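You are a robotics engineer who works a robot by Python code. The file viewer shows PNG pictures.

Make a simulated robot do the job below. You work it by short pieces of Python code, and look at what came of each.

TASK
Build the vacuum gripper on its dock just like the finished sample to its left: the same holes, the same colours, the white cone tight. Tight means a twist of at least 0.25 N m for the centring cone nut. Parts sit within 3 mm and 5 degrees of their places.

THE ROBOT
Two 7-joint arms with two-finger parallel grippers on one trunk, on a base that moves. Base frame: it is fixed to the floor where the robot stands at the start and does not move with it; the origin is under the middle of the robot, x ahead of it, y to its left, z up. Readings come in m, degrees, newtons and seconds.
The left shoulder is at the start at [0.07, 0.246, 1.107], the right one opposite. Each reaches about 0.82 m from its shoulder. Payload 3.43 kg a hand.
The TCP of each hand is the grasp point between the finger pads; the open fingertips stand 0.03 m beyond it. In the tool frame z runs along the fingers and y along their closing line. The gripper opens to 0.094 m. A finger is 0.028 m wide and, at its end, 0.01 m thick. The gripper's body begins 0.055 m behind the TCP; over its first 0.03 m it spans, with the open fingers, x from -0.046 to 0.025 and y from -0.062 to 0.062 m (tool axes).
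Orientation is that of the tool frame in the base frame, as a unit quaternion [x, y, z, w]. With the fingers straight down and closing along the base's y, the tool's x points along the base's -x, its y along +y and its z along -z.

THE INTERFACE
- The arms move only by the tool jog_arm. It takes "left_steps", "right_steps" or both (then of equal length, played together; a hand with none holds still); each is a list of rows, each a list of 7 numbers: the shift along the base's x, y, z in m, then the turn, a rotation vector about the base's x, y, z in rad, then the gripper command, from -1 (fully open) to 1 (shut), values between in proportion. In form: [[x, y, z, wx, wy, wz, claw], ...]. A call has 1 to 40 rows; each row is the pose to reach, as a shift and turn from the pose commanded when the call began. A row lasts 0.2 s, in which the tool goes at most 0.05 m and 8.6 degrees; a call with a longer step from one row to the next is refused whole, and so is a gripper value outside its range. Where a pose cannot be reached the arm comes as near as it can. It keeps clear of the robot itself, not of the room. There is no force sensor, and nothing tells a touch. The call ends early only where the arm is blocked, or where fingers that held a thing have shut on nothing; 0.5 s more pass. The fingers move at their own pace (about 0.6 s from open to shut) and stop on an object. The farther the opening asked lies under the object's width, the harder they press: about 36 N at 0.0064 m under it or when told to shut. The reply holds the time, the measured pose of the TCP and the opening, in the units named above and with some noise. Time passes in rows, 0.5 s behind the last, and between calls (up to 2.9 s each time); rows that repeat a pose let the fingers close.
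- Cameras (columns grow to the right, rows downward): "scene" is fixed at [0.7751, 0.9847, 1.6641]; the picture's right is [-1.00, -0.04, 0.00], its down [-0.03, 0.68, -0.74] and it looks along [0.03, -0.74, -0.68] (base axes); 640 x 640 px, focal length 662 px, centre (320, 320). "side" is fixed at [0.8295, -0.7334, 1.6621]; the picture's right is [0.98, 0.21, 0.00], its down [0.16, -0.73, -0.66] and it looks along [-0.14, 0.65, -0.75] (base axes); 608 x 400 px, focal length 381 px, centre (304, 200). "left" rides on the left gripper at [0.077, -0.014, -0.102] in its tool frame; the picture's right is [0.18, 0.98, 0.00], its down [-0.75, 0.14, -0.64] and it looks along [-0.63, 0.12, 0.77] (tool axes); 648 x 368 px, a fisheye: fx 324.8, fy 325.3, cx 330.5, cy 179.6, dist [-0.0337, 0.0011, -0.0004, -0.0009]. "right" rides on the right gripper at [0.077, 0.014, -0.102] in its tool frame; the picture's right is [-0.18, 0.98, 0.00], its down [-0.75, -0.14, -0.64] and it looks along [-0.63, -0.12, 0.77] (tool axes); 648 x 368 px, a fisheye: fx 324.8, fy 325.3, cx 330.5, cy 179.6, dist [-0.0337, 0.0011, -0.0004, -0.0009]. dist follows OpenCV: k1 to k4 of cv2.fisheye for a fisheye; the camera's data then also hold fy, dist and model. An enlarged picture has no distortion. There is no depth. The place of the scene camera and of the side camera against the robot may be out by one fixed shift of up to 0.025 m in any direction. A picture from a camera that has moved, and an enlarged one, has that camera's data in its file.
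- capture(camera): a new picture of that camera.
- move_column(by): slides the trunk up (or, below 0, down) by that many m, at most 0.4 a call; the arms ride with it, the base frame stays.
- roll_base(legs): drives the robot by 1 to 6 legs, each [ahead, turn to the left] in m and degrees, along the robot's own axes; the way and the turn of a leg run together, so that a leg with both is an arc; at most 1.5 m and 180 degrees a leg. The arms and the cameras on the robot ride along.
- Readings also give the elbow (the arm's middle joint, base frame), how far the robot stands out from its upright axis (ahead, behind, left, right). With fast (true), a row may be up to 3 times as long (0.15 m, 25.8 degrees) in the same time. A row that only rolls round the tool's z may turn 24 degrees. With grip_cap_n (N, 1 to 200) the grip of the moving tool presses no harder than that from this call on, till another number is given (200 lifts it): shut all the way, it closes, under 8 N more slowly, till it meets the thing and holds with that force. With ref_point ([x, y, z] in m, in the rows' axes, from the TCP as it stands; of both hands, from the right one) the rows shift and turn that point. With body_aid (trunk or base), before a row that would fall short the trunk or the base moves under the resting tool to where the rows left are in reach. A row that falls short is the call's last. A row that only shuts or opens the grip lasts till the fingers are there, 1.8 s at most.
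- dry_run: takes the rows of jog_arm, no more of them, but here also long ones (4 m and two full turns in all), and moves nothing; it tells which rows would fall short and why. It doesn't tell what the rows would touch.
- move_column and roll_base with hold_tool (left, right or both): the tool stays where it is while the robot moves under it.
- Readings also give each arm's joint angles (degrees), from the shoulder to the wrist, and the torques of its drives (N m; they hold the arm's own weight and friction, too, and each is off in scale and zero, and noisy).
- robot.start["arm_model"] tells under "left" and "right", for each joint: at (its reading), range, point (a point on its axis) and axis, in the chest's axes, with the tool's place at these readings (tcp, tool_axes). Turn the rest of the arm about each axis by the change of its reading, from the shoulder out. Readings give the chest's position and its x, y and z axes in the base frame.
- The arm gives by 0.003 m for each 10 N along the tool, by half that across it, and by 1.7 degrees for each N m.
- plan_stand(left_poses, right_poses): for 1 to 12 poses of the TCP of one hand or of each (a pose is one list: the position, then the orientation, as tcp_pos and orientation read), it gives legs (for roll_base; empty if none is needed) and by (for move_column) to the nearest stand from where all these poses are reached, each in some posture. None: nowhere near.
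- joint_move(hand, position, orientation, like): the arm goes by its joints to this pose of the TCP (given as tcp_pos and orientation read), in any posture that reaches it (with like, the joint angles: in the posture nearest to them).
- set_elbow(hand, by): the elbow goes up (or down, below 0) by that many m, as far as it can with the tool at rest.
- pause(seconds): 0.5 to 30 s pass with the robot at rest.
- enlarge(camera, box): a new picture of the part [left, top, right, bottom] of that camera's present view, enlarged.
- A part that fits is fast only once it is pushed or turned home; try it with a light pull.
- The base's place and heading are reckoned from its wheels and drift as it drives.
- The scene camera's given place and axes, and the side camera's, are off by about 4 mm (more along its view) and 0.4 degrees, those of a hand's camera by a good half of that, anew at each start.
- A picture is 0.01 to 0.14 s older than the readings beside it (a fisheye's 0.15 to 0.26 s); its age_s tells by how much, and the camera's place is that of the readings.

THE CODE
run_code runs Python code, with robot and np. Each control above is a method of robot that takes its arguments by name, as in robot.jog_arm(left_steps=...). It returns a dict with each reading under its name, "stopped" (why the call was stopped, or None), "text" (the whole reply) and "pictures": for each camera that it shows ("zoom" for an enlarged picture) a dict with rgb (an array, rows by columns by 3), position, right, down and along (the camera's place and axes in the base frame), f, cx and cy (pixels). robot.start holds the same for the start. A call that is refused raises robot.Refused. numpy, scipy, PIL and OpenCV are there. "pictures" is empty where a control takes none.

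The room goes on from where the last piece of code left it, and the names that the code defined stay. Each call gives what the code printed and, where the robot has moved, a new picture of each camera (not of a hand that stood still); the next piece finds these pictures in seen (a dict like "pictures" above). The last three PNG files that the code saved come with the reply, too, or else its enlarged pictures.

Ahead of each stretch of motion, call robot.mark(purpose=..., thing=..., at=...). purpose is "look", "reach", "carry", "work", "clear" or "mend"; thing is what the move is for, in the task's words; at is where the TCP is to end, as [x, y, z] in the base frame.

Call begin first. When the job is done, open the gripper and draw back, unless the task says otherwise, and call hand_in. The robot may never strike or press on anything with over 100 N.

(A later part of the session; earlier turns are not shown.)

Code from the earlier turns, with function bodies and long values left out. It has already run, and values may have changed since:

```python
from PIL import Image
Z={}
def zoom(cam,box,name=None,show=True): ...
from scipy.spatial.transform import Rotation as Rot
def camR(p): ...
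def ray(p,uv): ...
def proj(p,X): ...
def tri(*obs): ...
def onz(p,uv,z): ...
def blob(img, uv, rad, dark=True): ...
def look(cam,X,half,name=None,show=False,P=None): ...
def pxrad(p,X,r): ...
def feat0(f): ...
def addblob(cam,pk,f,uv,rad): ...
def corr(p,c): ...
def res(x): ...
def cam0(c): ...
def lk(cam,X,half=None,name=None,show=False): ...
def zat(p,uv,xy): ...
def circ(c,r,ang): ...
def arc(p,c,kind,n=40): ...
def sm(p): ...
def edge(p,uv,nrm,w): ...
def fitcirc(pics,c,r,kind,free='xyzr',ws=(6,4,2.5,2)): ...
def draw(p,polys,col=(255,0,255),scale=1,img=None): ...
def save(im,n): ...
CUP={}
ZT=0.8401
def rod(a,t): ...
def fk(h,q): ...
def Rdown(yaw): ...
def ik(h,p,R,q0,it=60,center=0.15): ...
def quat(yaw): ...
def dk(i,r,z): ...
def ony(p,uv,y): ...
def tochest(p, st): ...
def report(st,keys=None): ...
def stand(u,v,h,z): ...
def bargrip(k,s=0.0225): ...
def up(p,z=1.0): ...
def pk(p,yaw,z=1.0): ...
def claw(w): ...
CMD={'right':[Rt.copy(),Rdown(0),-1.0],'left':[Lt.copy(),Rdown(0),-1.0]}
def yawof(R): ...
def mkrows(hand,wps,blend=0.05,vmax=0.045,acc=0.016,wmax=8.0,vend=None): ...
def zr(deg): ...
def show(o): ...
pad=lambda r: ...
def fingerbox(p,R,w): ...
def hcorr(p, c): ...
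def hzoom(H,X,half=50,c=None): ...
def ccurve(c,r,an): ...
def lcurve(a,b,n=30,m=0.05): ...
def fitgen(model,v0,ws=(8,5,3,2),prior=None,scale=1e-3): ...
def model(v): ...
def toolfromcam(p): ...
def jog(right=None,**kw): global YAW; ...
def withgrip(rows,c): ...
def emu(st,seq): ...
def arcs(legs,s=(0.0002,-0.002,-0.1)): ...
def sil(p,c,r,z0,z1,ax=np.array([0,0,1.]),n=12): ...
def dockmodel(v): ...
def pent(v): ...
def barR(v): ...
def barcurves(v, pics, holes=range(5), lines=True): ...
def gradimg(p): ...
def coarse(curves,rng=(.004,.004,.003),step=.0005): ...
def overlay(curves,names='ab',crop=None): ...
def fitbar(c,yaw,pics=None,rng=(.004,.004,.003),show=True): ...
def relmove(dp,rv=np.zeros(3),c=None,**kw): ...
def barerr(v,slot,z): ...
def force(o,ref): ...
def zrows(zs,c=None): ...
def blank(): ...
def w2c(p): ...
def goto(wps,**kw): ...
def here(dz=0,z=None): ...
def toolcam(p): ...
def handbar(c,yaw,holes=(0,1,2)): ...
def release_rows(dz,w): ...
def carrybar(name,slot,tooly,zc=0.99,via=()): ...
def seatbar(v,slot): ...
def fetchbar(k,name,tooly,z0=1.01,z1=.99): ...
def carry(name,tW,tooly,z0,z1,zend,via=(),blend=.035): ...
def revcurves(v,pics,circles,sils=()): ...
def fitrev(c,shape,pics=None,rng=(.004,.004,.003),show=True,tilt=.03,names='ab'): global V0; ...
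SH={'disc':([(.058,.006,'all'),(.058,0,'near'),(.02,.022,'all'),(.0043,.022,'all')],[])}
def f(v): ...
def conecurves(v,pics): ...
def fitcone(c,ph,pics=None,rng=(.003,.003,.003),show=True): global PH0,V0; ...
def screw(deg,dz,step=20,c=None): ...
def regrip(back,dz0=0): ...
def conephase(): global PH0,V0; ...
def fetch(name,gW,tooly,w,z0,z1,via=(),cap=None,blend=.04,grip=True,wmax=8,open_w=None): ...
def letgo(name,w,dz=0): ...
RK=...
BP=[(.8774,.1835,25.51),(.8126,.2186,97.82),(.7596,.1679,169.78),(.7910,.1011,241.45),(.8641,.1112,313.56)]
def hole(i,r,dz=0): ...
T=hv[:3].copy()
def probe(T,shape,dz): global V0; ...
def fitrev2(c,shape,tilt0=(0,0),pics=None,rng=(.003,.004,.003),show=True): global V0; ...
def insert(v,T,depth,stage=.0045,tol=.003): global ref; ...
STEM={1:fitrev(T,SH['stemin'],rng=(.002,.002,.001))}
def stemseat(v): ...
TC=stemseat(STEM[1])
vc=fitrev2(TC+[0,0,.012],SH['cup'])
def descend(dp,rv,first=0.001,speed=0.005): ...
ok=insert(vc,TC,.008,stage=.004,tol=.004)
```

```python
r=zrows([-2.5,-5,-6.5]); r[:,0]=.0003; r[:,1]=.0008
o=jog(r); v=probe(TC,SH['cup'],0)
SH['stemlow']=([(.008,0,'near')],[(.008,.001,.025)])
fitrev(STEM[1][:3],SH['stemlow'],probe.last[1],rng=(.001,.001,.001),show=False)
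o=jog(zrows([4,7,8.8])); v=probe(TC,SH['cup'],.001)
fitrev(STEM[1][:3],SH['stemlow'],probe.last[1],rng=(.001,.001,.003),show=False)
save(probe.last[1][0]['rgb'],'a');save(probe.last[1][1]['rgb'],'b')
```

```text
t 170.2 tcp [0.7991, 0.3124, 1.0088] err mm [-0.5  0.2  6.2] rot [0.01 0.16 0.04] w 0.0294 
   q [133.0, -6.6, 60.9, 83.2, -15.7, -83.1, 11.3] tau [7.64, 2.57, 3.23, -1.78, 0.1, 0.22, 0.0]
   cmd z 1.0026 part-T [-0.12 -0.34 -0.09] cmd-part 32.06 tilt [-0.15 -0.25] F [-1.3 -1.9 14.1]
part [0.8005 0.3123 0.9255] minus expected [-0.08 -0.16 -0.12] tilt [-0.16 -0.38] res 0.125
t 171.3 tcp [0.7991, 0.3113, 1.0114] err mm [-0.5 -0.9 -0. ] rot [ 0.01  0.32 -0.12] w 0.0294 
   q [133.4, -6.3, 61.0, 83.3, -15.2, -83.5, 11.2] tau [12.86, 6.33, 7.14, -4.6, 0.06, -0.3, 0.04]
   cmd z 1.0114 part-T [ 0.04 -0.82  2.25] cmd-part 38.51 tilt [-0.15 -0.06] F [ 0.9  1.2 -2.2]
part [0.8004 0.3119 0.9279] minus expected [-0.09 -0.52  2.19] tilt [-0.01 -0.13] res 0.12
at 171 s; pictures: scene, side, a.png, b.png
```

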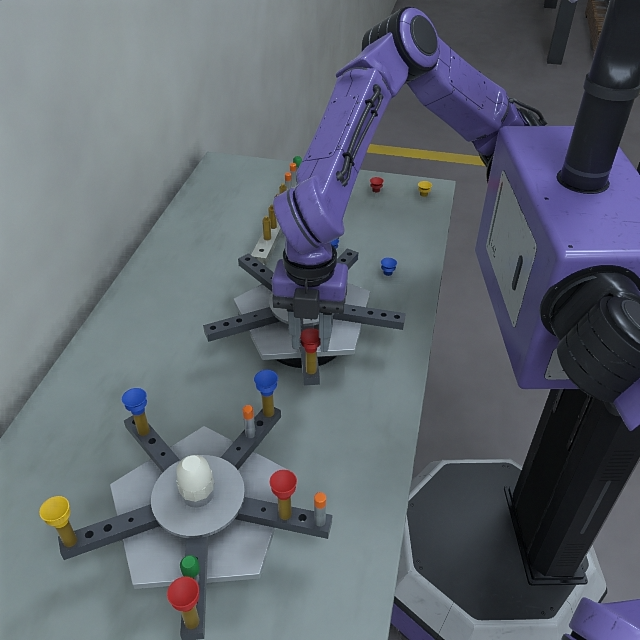

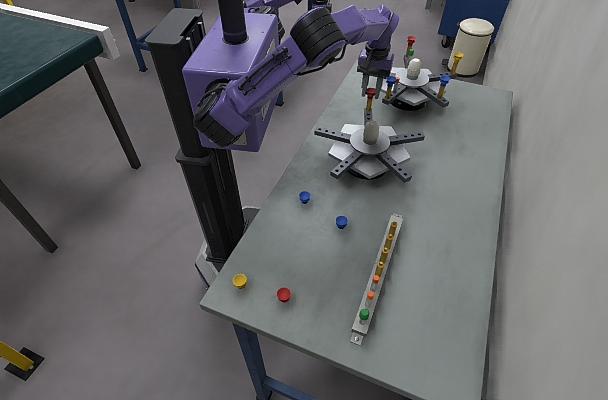

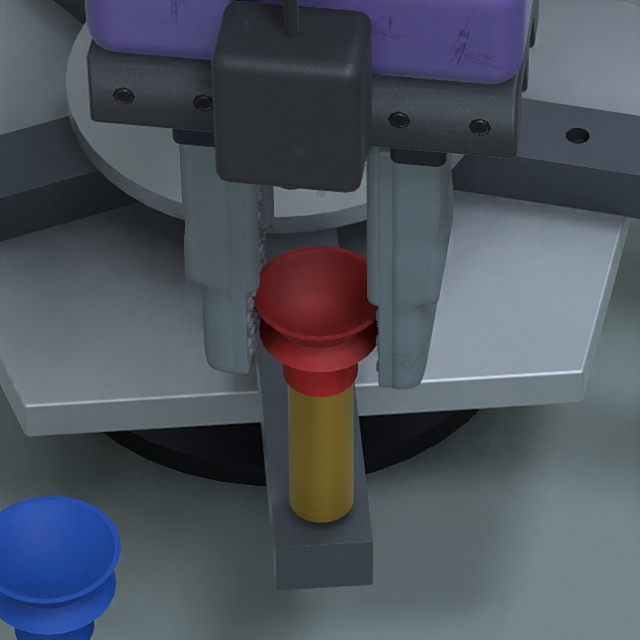

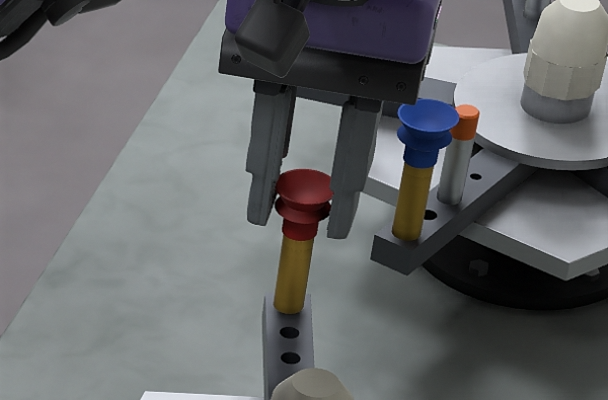

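```python
import glob
fs=sorted(glob.glob('*_zoom.png'),key=lambda s:int(s.split('_')[0]))[-8:]; print(fs)
for k in range(4):
    pp=[]
    for j in range(2):
        q={a:b for a,b in probe.last[1][j].items() if not a.startswith('_')}; q['rgb']=np.array(Image.open(fs[2*k+j]).convert('RGB')); pp.append(q)
    fitrev2(STEM[1][:3],([(.008,0,'near')]+([(.008,.045,'near')] if k==0 else []),[(.008,.001,.04)]),pics=pp,rng=(.001,.001,.003),show=False)
r=zrows([-3,-6]); r[:,1]=.0003
o=jog(r); v=probe(TC,SH['cup'],0); overlay(revcurves(probe.last[0],probe.last[1],*probe.last[2]))
```

```text
[]
Traceback (most recent call last):
  File "code68", line 7, in <module>
    q={a:b for a,b in probe.last[1][j].items() if not a.startswith('_')}; q['rgb']=np.array(Image.open(fs[2*k+j]).convert('RGB')); pp.append(q)
                                                                                                       ~~^^^^^^^
IndexError: list index out of range
at 171 s; pictures: none, as the robot has not moved
```

```python
r=zrows([-3,-5]); r[:,1]=.0003
o=jog(r); v=probe(TC,SH['cup'],0); assert abs(v[2]-TC[2])<.0006
letgo('first red cup',.048,dz=.002)
def rackgrip(i,z=.904): return np.r_[RK[i],z]+[.0005,0,0]
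o=fetch('second brass stem',rackgrip(1),79.5,.036,1.052,1.0,via=[(w2c([.87,.14,1.052]),82,None)],blend=[.012,.05,.04],wmax=8.4)
assert .012<o['right_width']<.018
fitrev2(TC,SH['cup'],show=False)
T=hole(0,.157)
carry('second brass stem',T+[0,0,.019+.046],85,1.02,1.025,.972,blend=[.04,.025])
vs=fitrev2(T+[0,0,.019],SH['stem'])
hv,e=fitcirc(fitrev.pics,T,.00525,'near',free='xy',ws=(4,3,2)); print('hole',(hv[:3]-T)*1000,e)
```

```text
t 171.9 tcp [0.7991, 0.3133, 1.01] err mm [-0.5  0.8  3.6] rot [ 0.01  0.16 -0.12] w 0.0294 
   q [133.1, -6.7, 60.8, 83.1, -15.4, -83.1, 11.2] tau [11.06, 5.27, 5.4, -3.25, 0.03, -0.04, -0.02]
   cmd z 1.0064 part-T [0.21 0.02 0.01] cmd-part 35.76 tilt [-0.32 -0.03] F [-0.2 -0.1  4.7]
t 176.7 tcp [0.9117, -0.1162, 0.904] err mm [-0.8 -0.2  0.2] rot [0.18 0.15 0.1 ] w 0.0147 
   q [129.6, 54.9, 37.3, 100.5, -47.2, -81.7, -20.7] tau [11.99, -5.09, 10.85, -2.14, 0.03, 0.08, 0.0]
part [0.8005 0.3126 0.9707] minus expected [ 0.08 -0.03  0.08] tilt [-0.22 -0.1 ] res 0.16
t 180.2 tcp [0.9634, 0.2243, 0.9901] err mm [ 0.3 -0.5 -0.3] rot [ 0.01  0.16 -0.12] w 0.0147 
   q [117.9, -1.5, 54.1, 57.9, -17.9, -94.0, -7.3] tau [16.42, 2.45, 6.97, -4.27, -0.02, 0.03, -0.02]
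part [0.9639 0.2242 0.9449] minus expected [1.18 0.03 0.31] tilt [-0.2   0.32] res 0.515
hole [ 0.0643 -0.1268  0.    ] 0.3
at 180 s; pictures: scene, right, side, a.png, b.png
```

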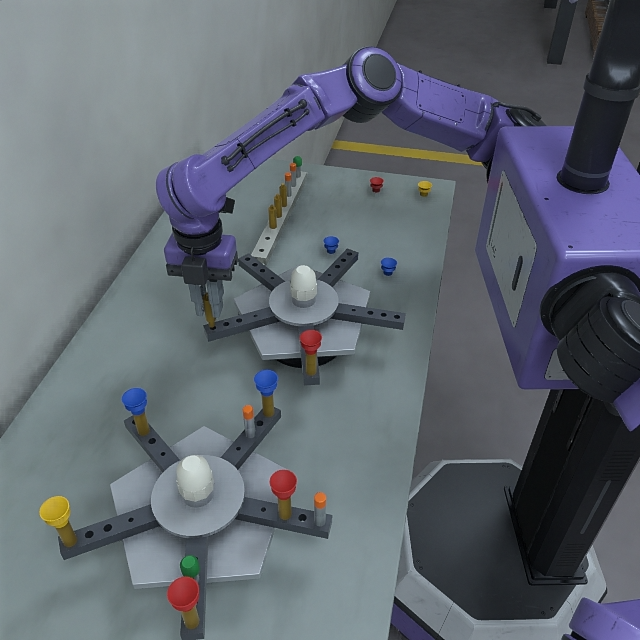

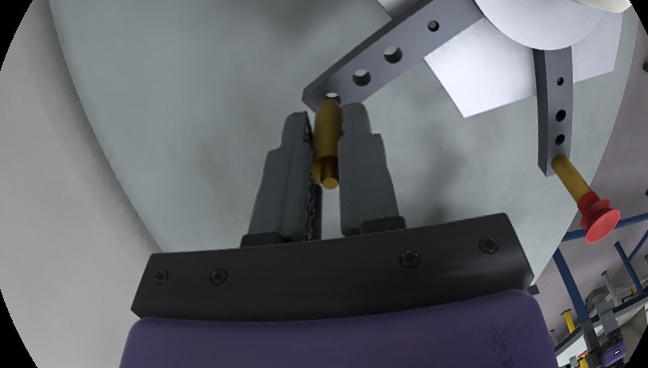

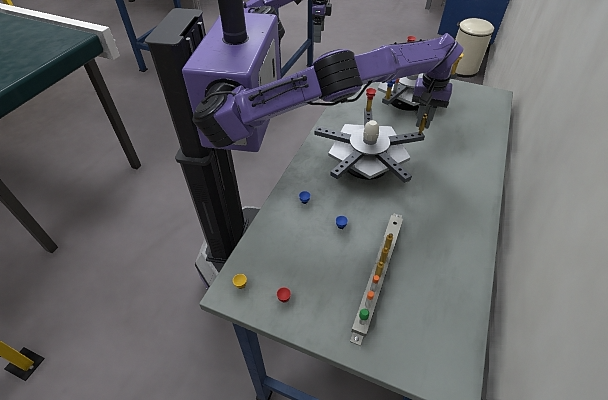

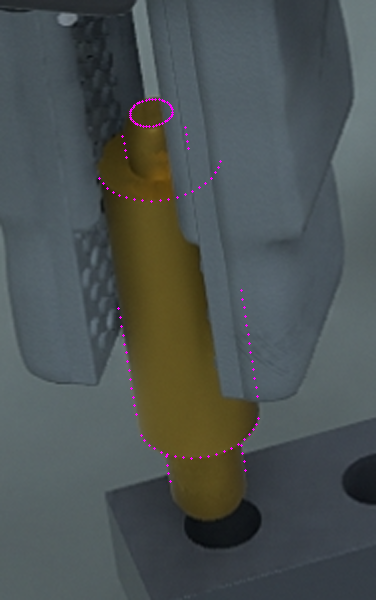

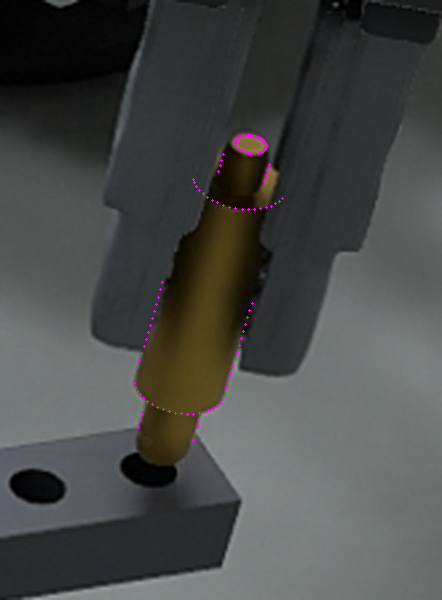

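```python
def seatpost(name,v,T,shape,w=.034):
    assert insert(v,T,.014)
    robot.mark(purpose='work',thing=name,at=here(-.0095).tolist())
    o=jog(zrows([-5,-10,-13.5])); v=probe(T,shape,0); assert abs(v[2]-T[2])<.0008 and o['right_tcp_pos'][2]-CMD['right'][0][2]<.007
    letgo(name,w,dz=.0035)
    return v
seatpost('second brass stem',vs,T,SH['stemin'])
o=fetch('third brass stem',rackgrip(2),79.5,.034,1.03,1.0,blend=[.02,.04],wmax=8.4)
assert .012<o['right_width']<.018
STEM[0]=fitrev2(T,SH['stemin'],show=False)
T=hole(2,.113)
carry('third brass stem',T+[0,0,.019+.046],88,1.02,1.03,.972,blend=[.04,.025])
vs=fitrev2(T+[0,0,.019],SH['stem'])
hv,e=fitcirc(fitrev.pics[:1],T,.00525,'near',free='xy',ws=(4,3,2)); print('hole',(hv[:3]-T)*1000,e)
```

```text
stage 1: F [0.4 2.2 0.2] ez 0.7
t 182.4 tcp [0.9615, 0.2245, 0.9708] err mm [-0.5 -0.3  3.7] rot [ 0.15 -0.17 -0.12] w 0.0147 
   q [116.9, -1.3, 53.0, 59.5, -19.9, -90.5, -8.1] tau [12.72, 2.01, 4.45, -1.89, 0.24, -0.35, 0.04]
   cmd z 0.9671 part-T [ 0.64 -0.63  0.01] cmd-part 41.48 tilt [-0.09  0.03] F [2.7 1.8 7.5]
t 187.0 tcp [0.9047, -0.1561, 0.9048] err mm [0.1 1.2 1. ] rot [0.12 0.4  0.1 ] w 0.015 
   q [132.8, 60.4, 34.3, 100.3, -48.1, -84.3, -24.5] tau [12.5, -5.66, 11.1, -1.71, -0.11, 0.14, 0.04]
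part [0.9632 0.2236 0.9257] minus expected [ 0.52 -0.64  0.09] tilt [-0.1   0.07] res 0.29500000000000004
t 190.5 tcp [0.7079, 0.1776, 0.9915] err mm [-2.3 -0.5  0.9] rot [-0.08 -0.08  0.21] w 0.015 
   q [144.7, 18.6, 59.3, 124.6, -27.0, -70.7, 14.4] tau [8.82, 2.27, 6.55, -3.83, -0.06, 0.09, -0.01]
part [0.7095 0.1765 0.9443] minus expected [-0.38 -0.34 -0.45] tilt [0.06 0.11] res 0.45499999999999996
hole [ 0.0026 -0.2597  0.    ] 0.1
at 191 s; pictures: scene, right, side, a.png, b.png
```

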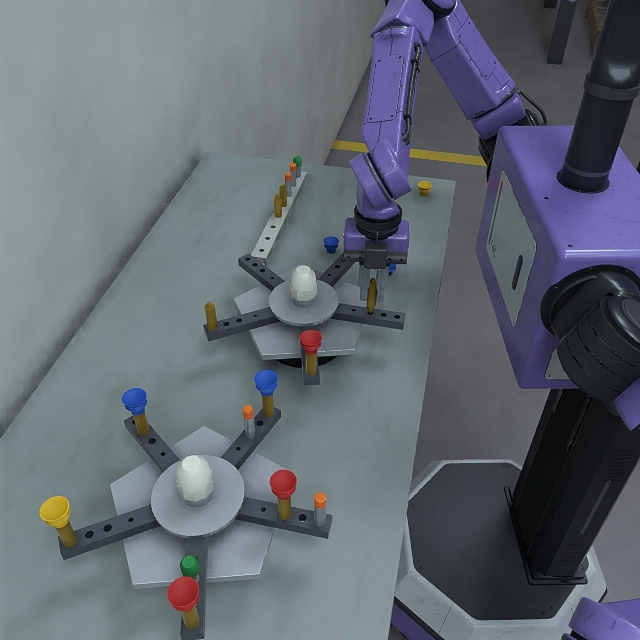

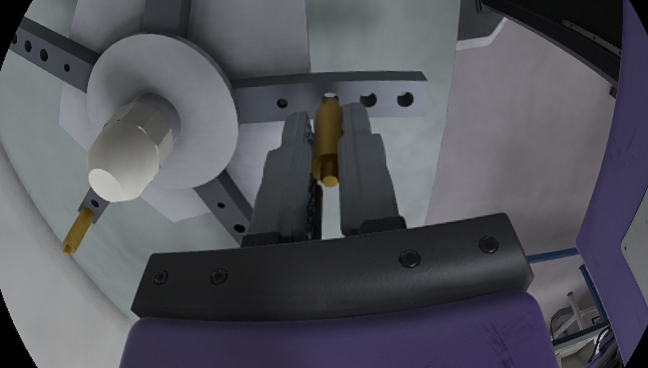

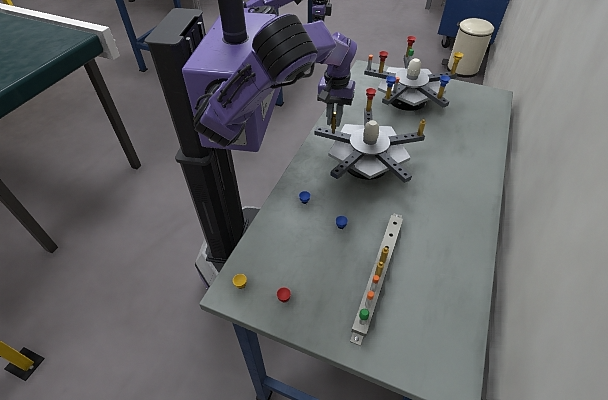

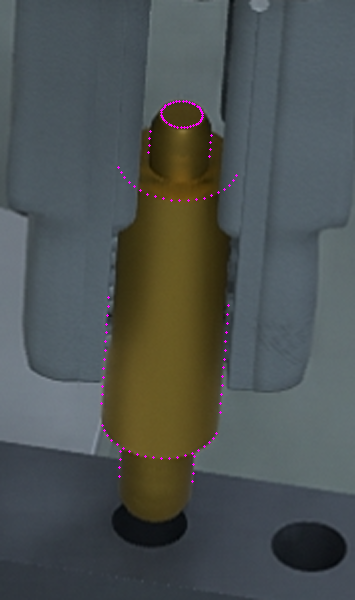

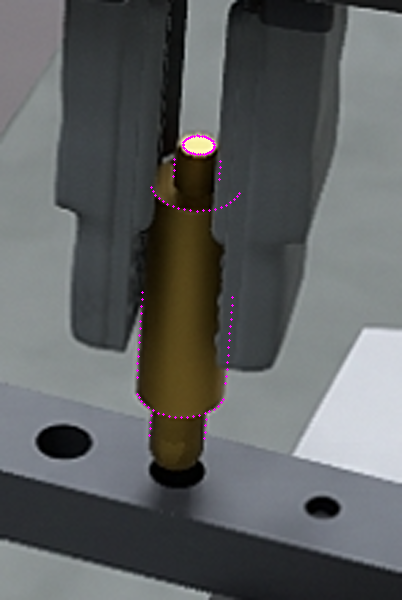

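```python
seatpost('third brass stem',vs,T,SH['stemin'])
o=fetch('fourth brass stem',rackgrip(3),79.5,.034,1.035,1.0,blend=[.02,.04],wmax=8.4)
assert .012<o['right_width']<.018
STEM[2]=fitrev2(T,SH['stemin'],show=False)
T=hole(3,.157)
carry('fourth brass stem',T+[0,0,.019+.046],88,1.0,1.02,.972,blend=[.04,.02])
vs=fitrev2(T+[0,0,.019],SH['stem'])
hv,e=fitcirc(fitrev.pics[:1],T,.00525,'near',free='xy',ws=(4,3,2)); print('hole',(hv[:3]-T)*1000,e)
```

```text
stage 1: F [-0.6  1.2 -0.1] ez -0.1
t 192.7 tcp [0.7092, 0.1787, 0.972] err mm [-1.4  0.3  4. ] rot [ 0.16 -0.17 -0.12] w 0.015 
   q [142.4, 17.6, 58.3, 125.1, -31.0, -68.0, 15.3] tau [7.33, 0.58, 4.49, -2.05, 0.09, 0.16, 0.0]
   cmd z 0.9680 part-T [ 0.36  0.06 -0.02] cmd-part 42.27 tilt [ 0.05 -0.04] F [ 0.5 -0.2  8.6]
t 197.6 tcp [0.8972, -0.1979, 0.9055] err mm [0.3 0.7 1.7] rot [0.19 0.31 0.03] w 0.0148 
   q [134.7, 66.8, 33.4, 99.2, -49.6, -88.1, -28.0] tau [10.8, -7.36, 11.81, -2.04, -0.05, 0.09, 0.0]
part [0.7102 0.1769 0.9258] minus expected [0.3  0.04 0.03] tilt [ 0.13 -0.2 ] res 0.23500000000000001
t 200.5 tcp [0.7462, 0.0196, 0.992] err mm [0.5 0.4 1.6] rot [0.17 0.16 0.04] w 0.0148 
   q [151.4, 51.6, 42.7, 134.8, -35.3, -86.0, 4.1] tau [7.92, -3.39, 8.16, -2.75, -0.07, 0.06, 0.02]
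part [0.7464 0.0177 0.945 ] minus expected [ 0.58 -0.37  0.41] tilt [-0.15  0.27] res 0.52
hole [-0.0572 -0.1531  0.    ] 0.13
at 201 s; pictures: scene, right, side, a.png, b.png
```

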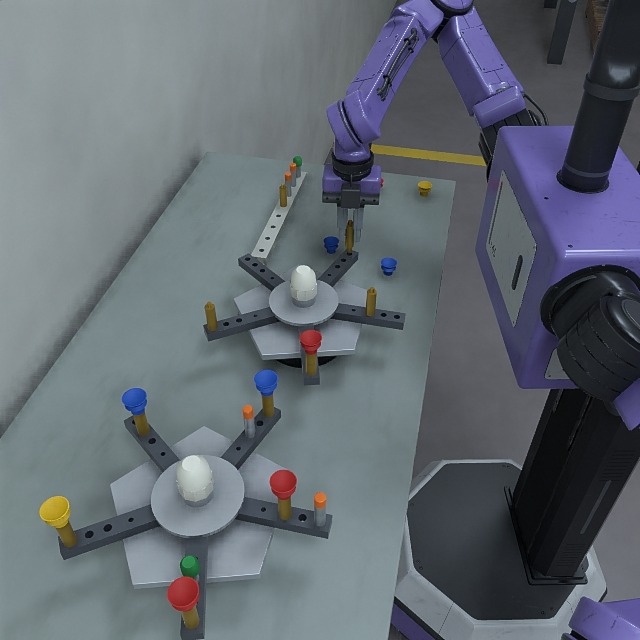

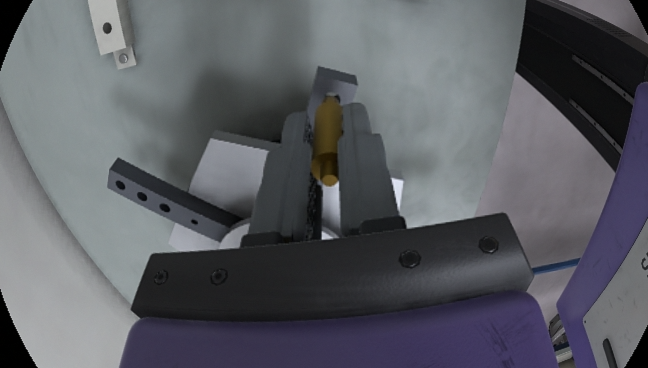

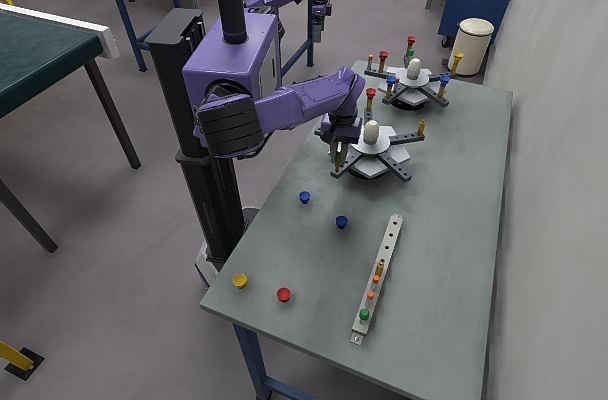

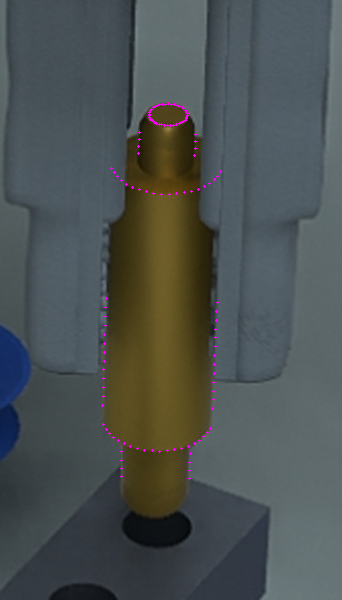

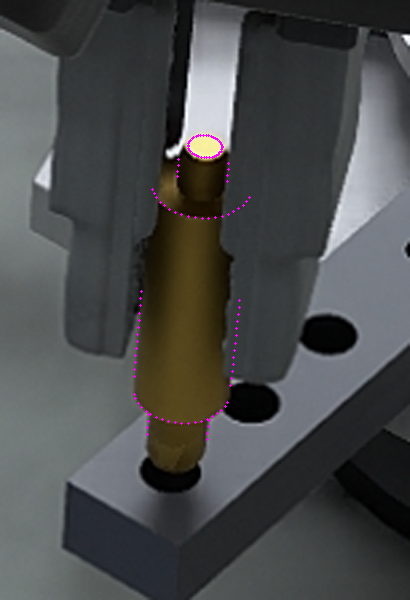

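```python
seatpost('fourth brass stem',vs,T,SH['stemin'])
o=fetch('fifth brass stem',rackgrip(4),79.5,.034,1.03,.99,blend=[.02,.04],wmax=8.4)
assert .012<o['right_width']<.018
STEM[3]=fitrev2(T,SH['stemin'],show=False)
T=hole(4,.135)
carry('fifth brass stem',T+[0,0,.019+.046],88,1.0,1.02,.972,blend=[.04,.02])
vs=fitrev2(T+[0,0,.019],SH['stem'])
hv,e=fitcirc(fitrev.pics[:1],T,.00525,'near',free='xy',ws=(4,3,2)); print('hole',(hv[:3]-T)*1000,e)
```

```text
stage 1: F [ 0.2  0.2 -0.2] ez 1.2
t 202.8 tcp [0.7447, 0.0206, 0.9708] err mm [-0.5  1.   3.8] rot [ 0.08 -0.08 -0.12] w 0.0148 
   q [149.1, 51.3, 41.4, 135.8, -40.0, -82.6, 4.0] tau [6.22, -3.28, 4.66, -1.3, 0.12, -0.01, 0.01]
   cmd z 0.9670 part-T [ 0.6  -0.02 -0.05] cmd-part 41.44 tilt [-0.13 -0.01] F [ 0.8  0.6 10.1]
t 207.0 tcp [0.8884, -0.2405, 0.9037] err mm [-0.7 -0.7 -0.1] rot [ 0.34  0.13 -0.06] w 0.0147 
   q [137.5, 73.4, 32.2, 97.8, -51.5, -92.1, -31.6] tau [9.64, -8.42, 11.73, -1.34, -0.04, 0.06, -0.03]
part [0.7464 0.0181 0.9256] minus expected [ 0.61 -0.03  0.04] tilt [ 0.09 -0.27] res 0.255
t 209.9 tcp [0.9121, 0.0597, 0.9907] err mm [-2.   0.3  0.2] rot [ 0.24  0.08 -0.04] w 0.0147 
   q [130.5, 30.9, 49.8, 95.3, -30.5, -87.1, -11.9] tau [13.95, -0.28, 9.67, -3.12, -0.05, 0.07, 0.0]
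part [0.9144 0.059  0.9461] minus expected [0.33 0.34 1.41] tilt [-0.   -0.19] res 0.46499999999999997
hole [ 0.0356 -0.6734  0.    ] 0.14
at 210 s; pictures: scene, right, side, a.png, b.png
```

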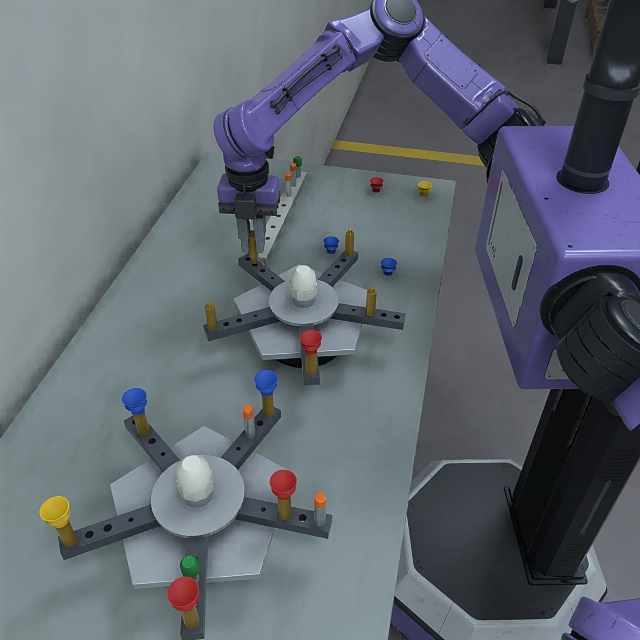

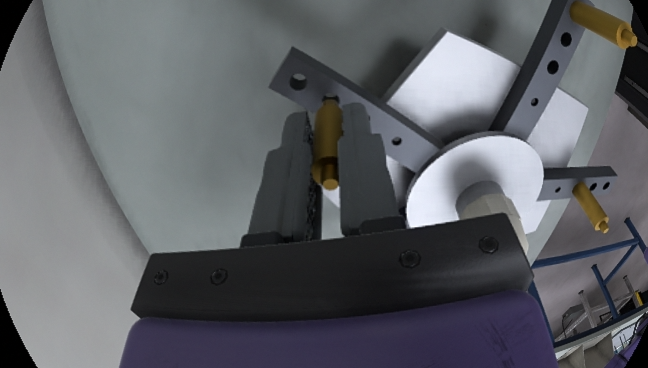

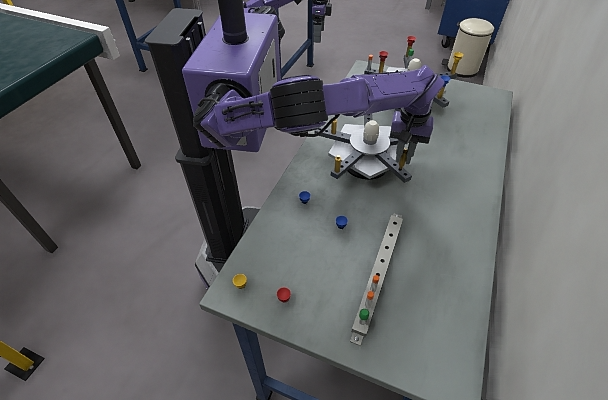

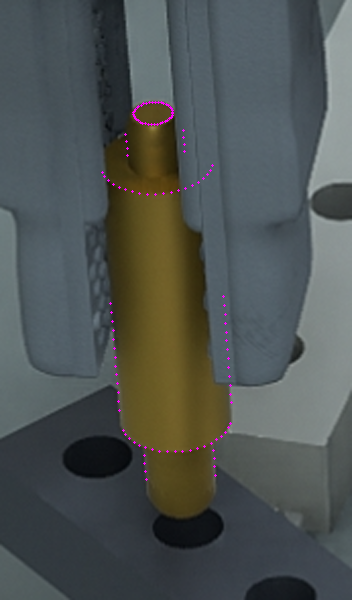

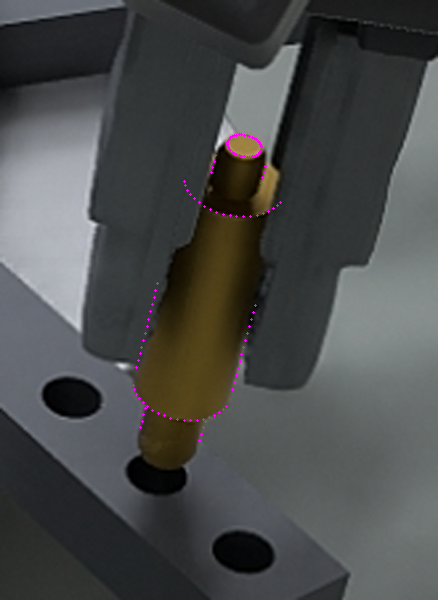

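```python
T=T+[0,-.0003,0]
seatpost('fifth brass stem',vs,T,SH['stemin'])
SH['orin']=([(.0065,0,'near'),(.007,.040,'near'),(.006,.054,'far')],[(.0065,.001,.024)])
SH['or']=(SH['orin'][0],SH['orin'][1]+[(.005,-.011,-.006)])
fitrev2(np.r_[RK[6],.8581],SH['orin'],pics=[Z['rs'],Z['rd2']],rng=(.001,.001,.001),show=False)
o=fetch('first orange sensor',rackgrip(5,.911),79.5,.034,1.03,.99,blend=[.02,.04],wmax=8.4)
assert .010<o['right_width']<.016
STEM[4]=fitrev2(T,SH['stemin'],show=False)
def findhole(i,r):
    T=hole(i,r); pp=[lk(k,T) for k in('scene','side')]
    out=[fitcirc([p],T,.00525,'all',free='xy',ws=(5,3,2)) for p in pp]
    print('hole',[(((v[:2]-T[:2])*1000).round(2),e) for v,e in out]); return out
oo=findhole(2,.157); T=oo[0][0][:3]
carry('first orange sensor',T+[0,0,.020+.053],88,1.04,1.068,.979,via=[(w2c([.785,-.04,1.068]),85,None)],blend=[.05,.05,.02])
vs=fitrev2(T+[0,0,.020],SH['or'])
```

```text
stage 1: F [-0.3  1.2  0.5] ez 0.4
t 212.0 tcp [0.9117, 0.0593, 0.9708] err mm [-2.   0.6  4.7] rot [ 0.24 -0.09 -0.12] w 0.0147 
   q [128.9, 30.8, 48.8, 96.1, -33.2, -83.8, -12.5] tau [10.22, -1.93, 6.77, -1.83, 0.17, 0.29, -0.02]
   cmd z 0.9661 part-T [-0.06  0.07  0.43] cmd-part 39.96 tilt [ 0.05 -0.17] F [-0.6 -1.3  9.5]
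part [ 0.8738 -0.3238  0.8582] minus expected [-0.25 -0.63  0.1 ] tilt [-0.98  0.23] res 0.55
t 216.6 tcp [0.8805, -0.2822, 0.9094] err mm [-0.8 -1.1 -1.4] rot [0.03 0.32 0.1 ] w 0.0132 
   q [140.8, 78.0, 31.2, 94.8, -51.8, -97.3, -35.2] tau [9.34, -9.55, 11.93, -1.04, -0.02, 0.0, 0.0]
part [0.914  0.0585 0.9261] minus expected [-0.08  0.09  0.41] tilt [0. 0.] res 0.14
hole [(array([0.06, 0.08]), 0.46), (array([0.04, 0.09]), 0.37)]
t 220.9 tcp [0.6653, 0.1849, 1.0003] err mm [-1.7 -1.2  1.9] rot [-0.16  0.17  0.21] w 0.0132 
   q [145.6, 18.7, 65.3, 128.7, -25.5, -71.8, 21.4] tau [7.68, 2.32, 6.15, -3.59, -0.05, 0.07, -0.01]
part [0.6678 0.1843 0.9468] minus expected [ 1.12 -0.46  1.25] tilt [0.6  0.36] res 0.475
at 221 s; pictures: scene, right, side, a.png, b.png
```

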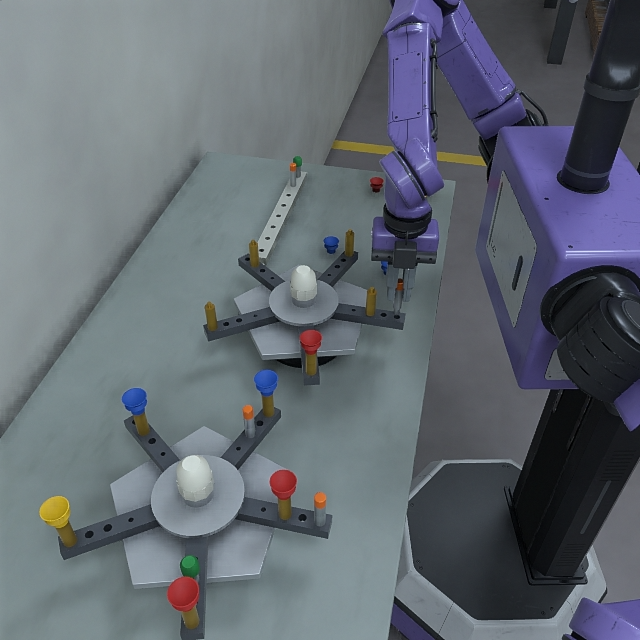

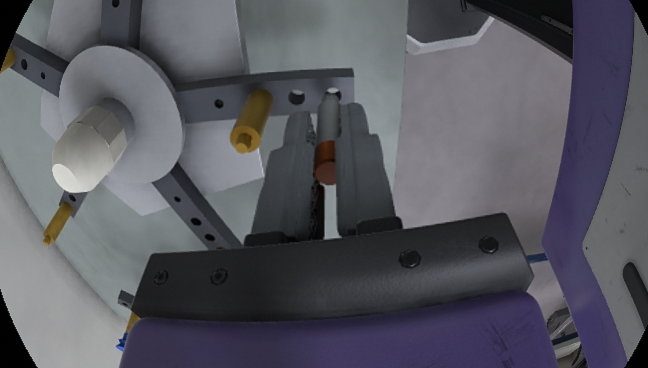

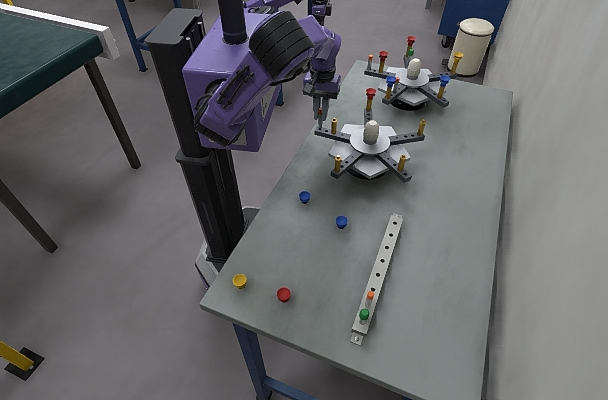

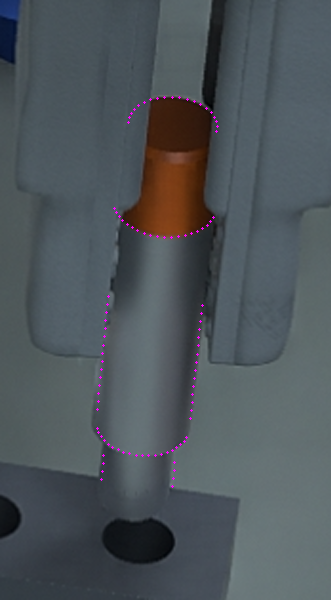

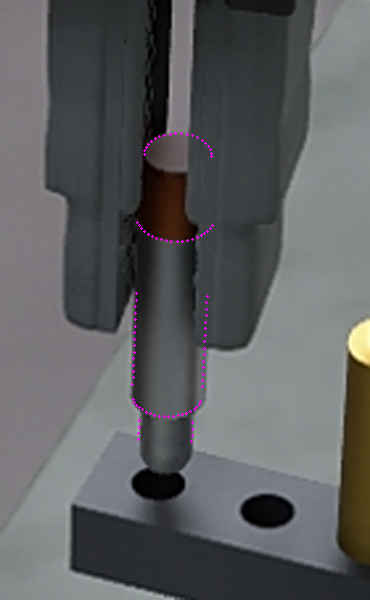

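```python
SH['orin']=([(.007,0,'near'),(.007,.040,'near'),(.007,.0528,(130,230))],[(.007,.001,.024)])
SH['or']=(SH['orin'][0],SH['orin'][1]+[(.005,-.011,-.006)])
fitrev2(np.r_[RK[6],.8581],SH['orin'],pics=[Z['rs'],Z['rd2']],rng=(.001,.001,.001),show=False)
vs=fitrev2(T+[0,0,.020],SH['or'],show=False)
assert insert(vs,T,.014)
robot.mark(purpose='work',thing='first orange sensor',at=here(-.0095).tolist())
o=jog(zrows([-5,-10,-15])); v=probe(T,SH['orin'],0)
o=jog(zrows([4,7.5])); v=probe(T,SH['orin'],.001); overlay(revcurves(probe.last[0],probe.last[1],*probe.last[2]))
```

```text
part [ 0.8742 -0.3231  0.8582] minus expected [0.1  0.07 0.15] tilt [ 0.09 -0.21] res 0.305
part [0.6681 0.1839 0.9471] minus expected [ 1.45 -0.84  1.45] tilt [ 0.07 -0.06] res 0.33499999999999996
stage 1: F [ 0.4  0.9 -3.5] ez 0.1
t 223.2 tcp [0.6658, 0.1864, 0.9781] err mm [ 0.3 -0.5  6.6] rot [-0.08 -0.08  0.04] w 0.0132 
   q [143.5, 16.7, 64.1, 129.6, -30.1, -68.2, 22.6] tau [5.17, -0.16, 2.94, -1.5, 0.15, 0.48, -0.01]
   cmd z 0.9715 part-T [-0.02  0.83 -0.07] cmd-part 45.92 tilt [ 0.09 -0.22] F [-0.1 -2.4 14.5]
t 223.9 tcp [0.6659, 0.1865, 0.9784] err mm [ 0.4 -0.4 -0.6] rot [-0.16  0.    0.04] w 0.0132 
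   q [143.8, 16.8, 64.2, 129.7, -29.7, -68.3, 22.6] tau [8.38, 3.12, 7.41, -3.02, 0.27, 0.45, 0.0]
   cmd z 0.9790 part-T [-0.03  0.88  0.08] cmd-part 53.28 tilt [ 0.01 -0.15] F [ 2.7 -1.3 -2.1]
at 224 s; pictures: scene, right, side, a.png, b.png
```

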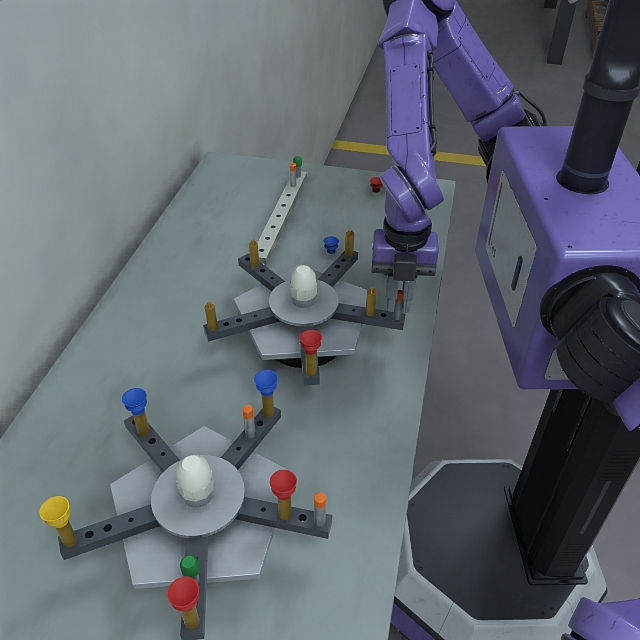

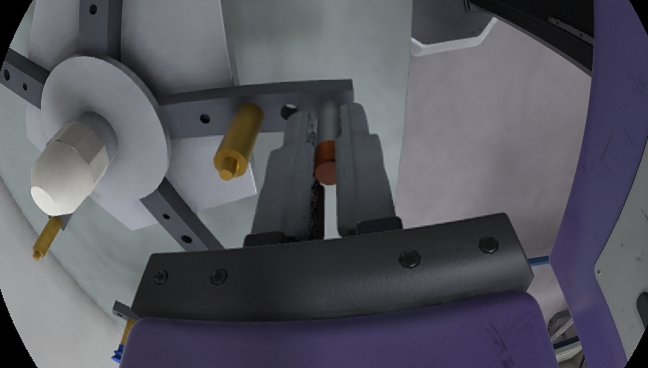

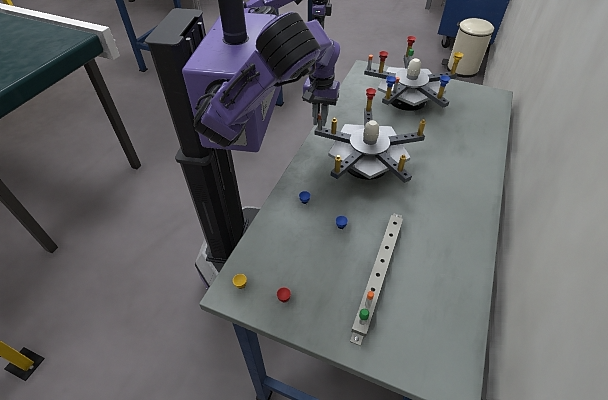

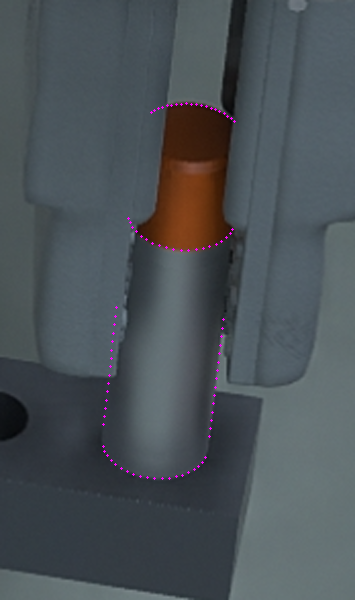

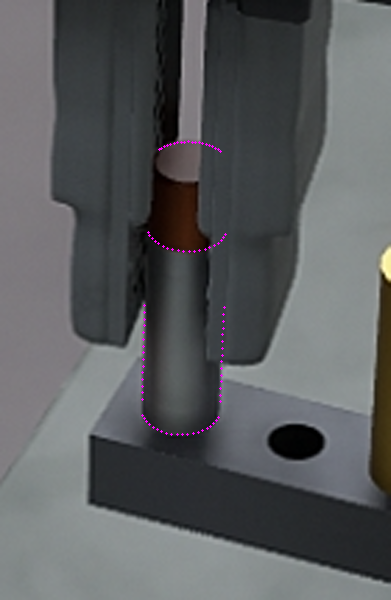

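```python
letgo('first orange sensor',.028)
POST={}
o=fetch('second orange sensor',rackgrip(6,.911),79.5,.034,1.04,1.0,via=[(w2c([.785,-.04,1.04]),85,None)],blend=[.012,.05,.04],wmax=8.4)
assert .010<o['right_width']<.016
POST['o1']=fitrev2(T,SH['orin'],show=False)
oo=findhole(3,.113); T=oo[0][0][:3]
carry('second orange sensor',T+[0,0,.020+.053],88,1.03,1.06,.979,blend=[.05,.025])
vs=fitrev2(T+[0,0,.020],SH['or'])
```

```text
t 229.4 tcp [0.8741, -0.3223, 0.9101] err mm [ 0.5  0.1 -0.7] rot [ 0.28  0.38 -0.22] w 0.0128 
   q [138.4, 82.6, 36.0, 90.4, -52.6, -101.8, -39.2] tau [8.91, -10.22, 12.46, -0.84, -0.05, 0.15, 0.04]
part [0.6666 0.1854 0.9258] minus expected [-0.02  0.69  0.16] tilt [ 0.1  -0.23] res 0.225
hole [(array([ 0.17, -0.  ]), 0.41), (array([0.13, 0.05]), 0.35)]
t 233.1 tcp [0.7674, 0.0596, 0.9994] err mm [0.4 1.8 0.8] rot [-0.16  0.    0.04] w 0.0128 
   q [140.9, 45.2, 54.0, 127.6, -34.4, -88.2, 8.6] tau [9.26, -1.34, 8.59, -2.78, -0.06, 0.06, 0.01]
part [0.7684 0.0572 0.9475] minus expected [1.4  0.5  1.75] tilt [-0.28 -0.18] res 0.16999999999999998
at 233 s; pictures: scene, right, side, a.png, b.png
```

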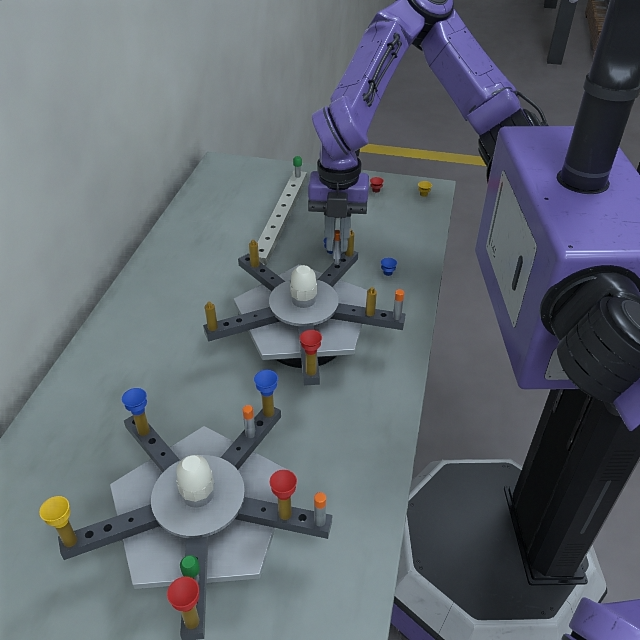

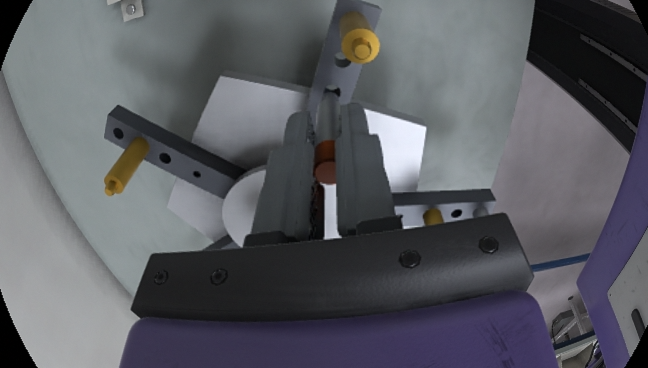

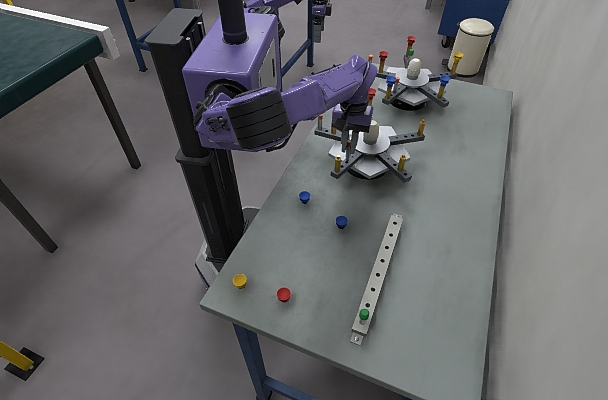

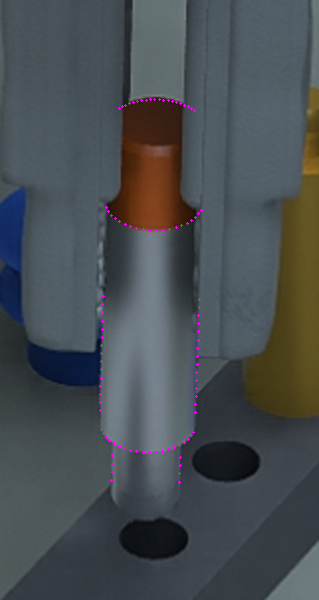

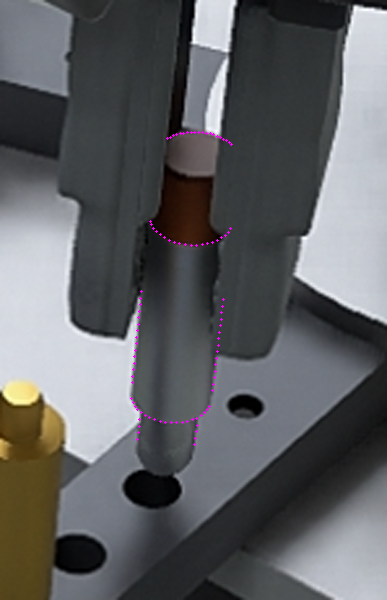

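```python
seatpost('second orange sensor',vs,T,SH['orin'],w=.028)
SH['grin']=([(.007,0,'near'),(.010,.030,'near'),(.0065,.048,'all')],[(.007,.001,.02)])
SH['gr']=(SH['grin'][0],SH['grin'][1]+[(.005,-.011,-.006)])
print(fitcirc([Z['rs'],Z['rd2']],np.r_[RK[7],.906],.0065,'all',ws=(3,2)))
fitrev2(np.r_[RK[7],.8581],SH['grin'],pics=[Z['rs'],Z['rd2']],rng=(.001,.001,.001),show=False)
o=fetch('green stop',rackgrip(7,.910),79.5,.038,1.04,1.0,blend=[.012,.04],wmax=8.4)
assert .016<o['right_width']<.022
POST['o2']=fitrev2(T,SH['orin'],show=False)
BP[1]=(.8126,.2187,97.4)
oo=findhole(1,.113); T=oo[1][0][:3]
carry('green stop',T+[0,0,.020+.052],92,1.05,1.08,.978,via=[(w2c([.85,.05,1.08]),88,None)],blend=[.05,.05,.02])
vs=fitrev2(T+[0,0,.020],SH['gr'])
```

```text
stage 1: F [3.7 3.2 0.4] ez 0.5
t 235.4 tcp [0.7653, 0.0588, 0.9781] err mm [-0.3  1.4  5.3] rot [ 0.32 -0.17 -0.12] w 0.0128 
   q [138.9, 45.5, 52.3, 129.2, -39.2, -84.5, 8.5] tau [6.73, -3.11, 4.23, -0.76, 0.53, -0.35, 0.03]
   cmd z 0.9728 part-T [-0.32 -0.24  0.02] cmd-part 47.03 tilt [ 0.06 -0.4 ] F [ 3.3  2.7 10.3]
(array([ 0.8664, -0.3643,  0.9061,  0.007 ]), 0.18)
part [ 0.8665 -0.3645  0.8581] minus expected [0.14 0.02 0.02] tilt [-0.12  0.24] res 0.56
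t 240.2 tcp [0.8647, -0.3648, 0.911] err mm [-1.1 -1.1  1.2] rot [ 0.34  0.13 -0.06] w 0.0187 
   q [139.8, 85.7, 36.3, 85.4, -53.2, -104.6, -44.9] tau [8.25, -11.02, 12.13, -0.6, 0.05, -0.11, 0.01]
part [0.7667 0.0566 0.9259] minus expected [-0.32 -0.16  0.13] tilt [ 0.14 -0.21] res 0.195
hole [(array([ 1.45, -0.23]), 1.08), (array([ 0.22, -0.13]), 0.37)]
t 245.2 tcp [0.8068, 0.2701, 0.9971] err mm [-0.1  0.5 -0.5] rot [ 0.07  0.41 -0.07] w 0.0187 
   q [128.9, 3.2, 63.6, 91.2, -24.3, -84.1, 7.3] tau [12.37, 4.53, 8.43, -3.65, -0.05, 0.08, -0.02]
part [0.8078 0.2696 0.9455] minus expected [ 1.53  0.94 -0.31] tilt [-0.5   0.41] res 0.56
at 245 s; pictures: scene, right, side, a.png, b.png
```

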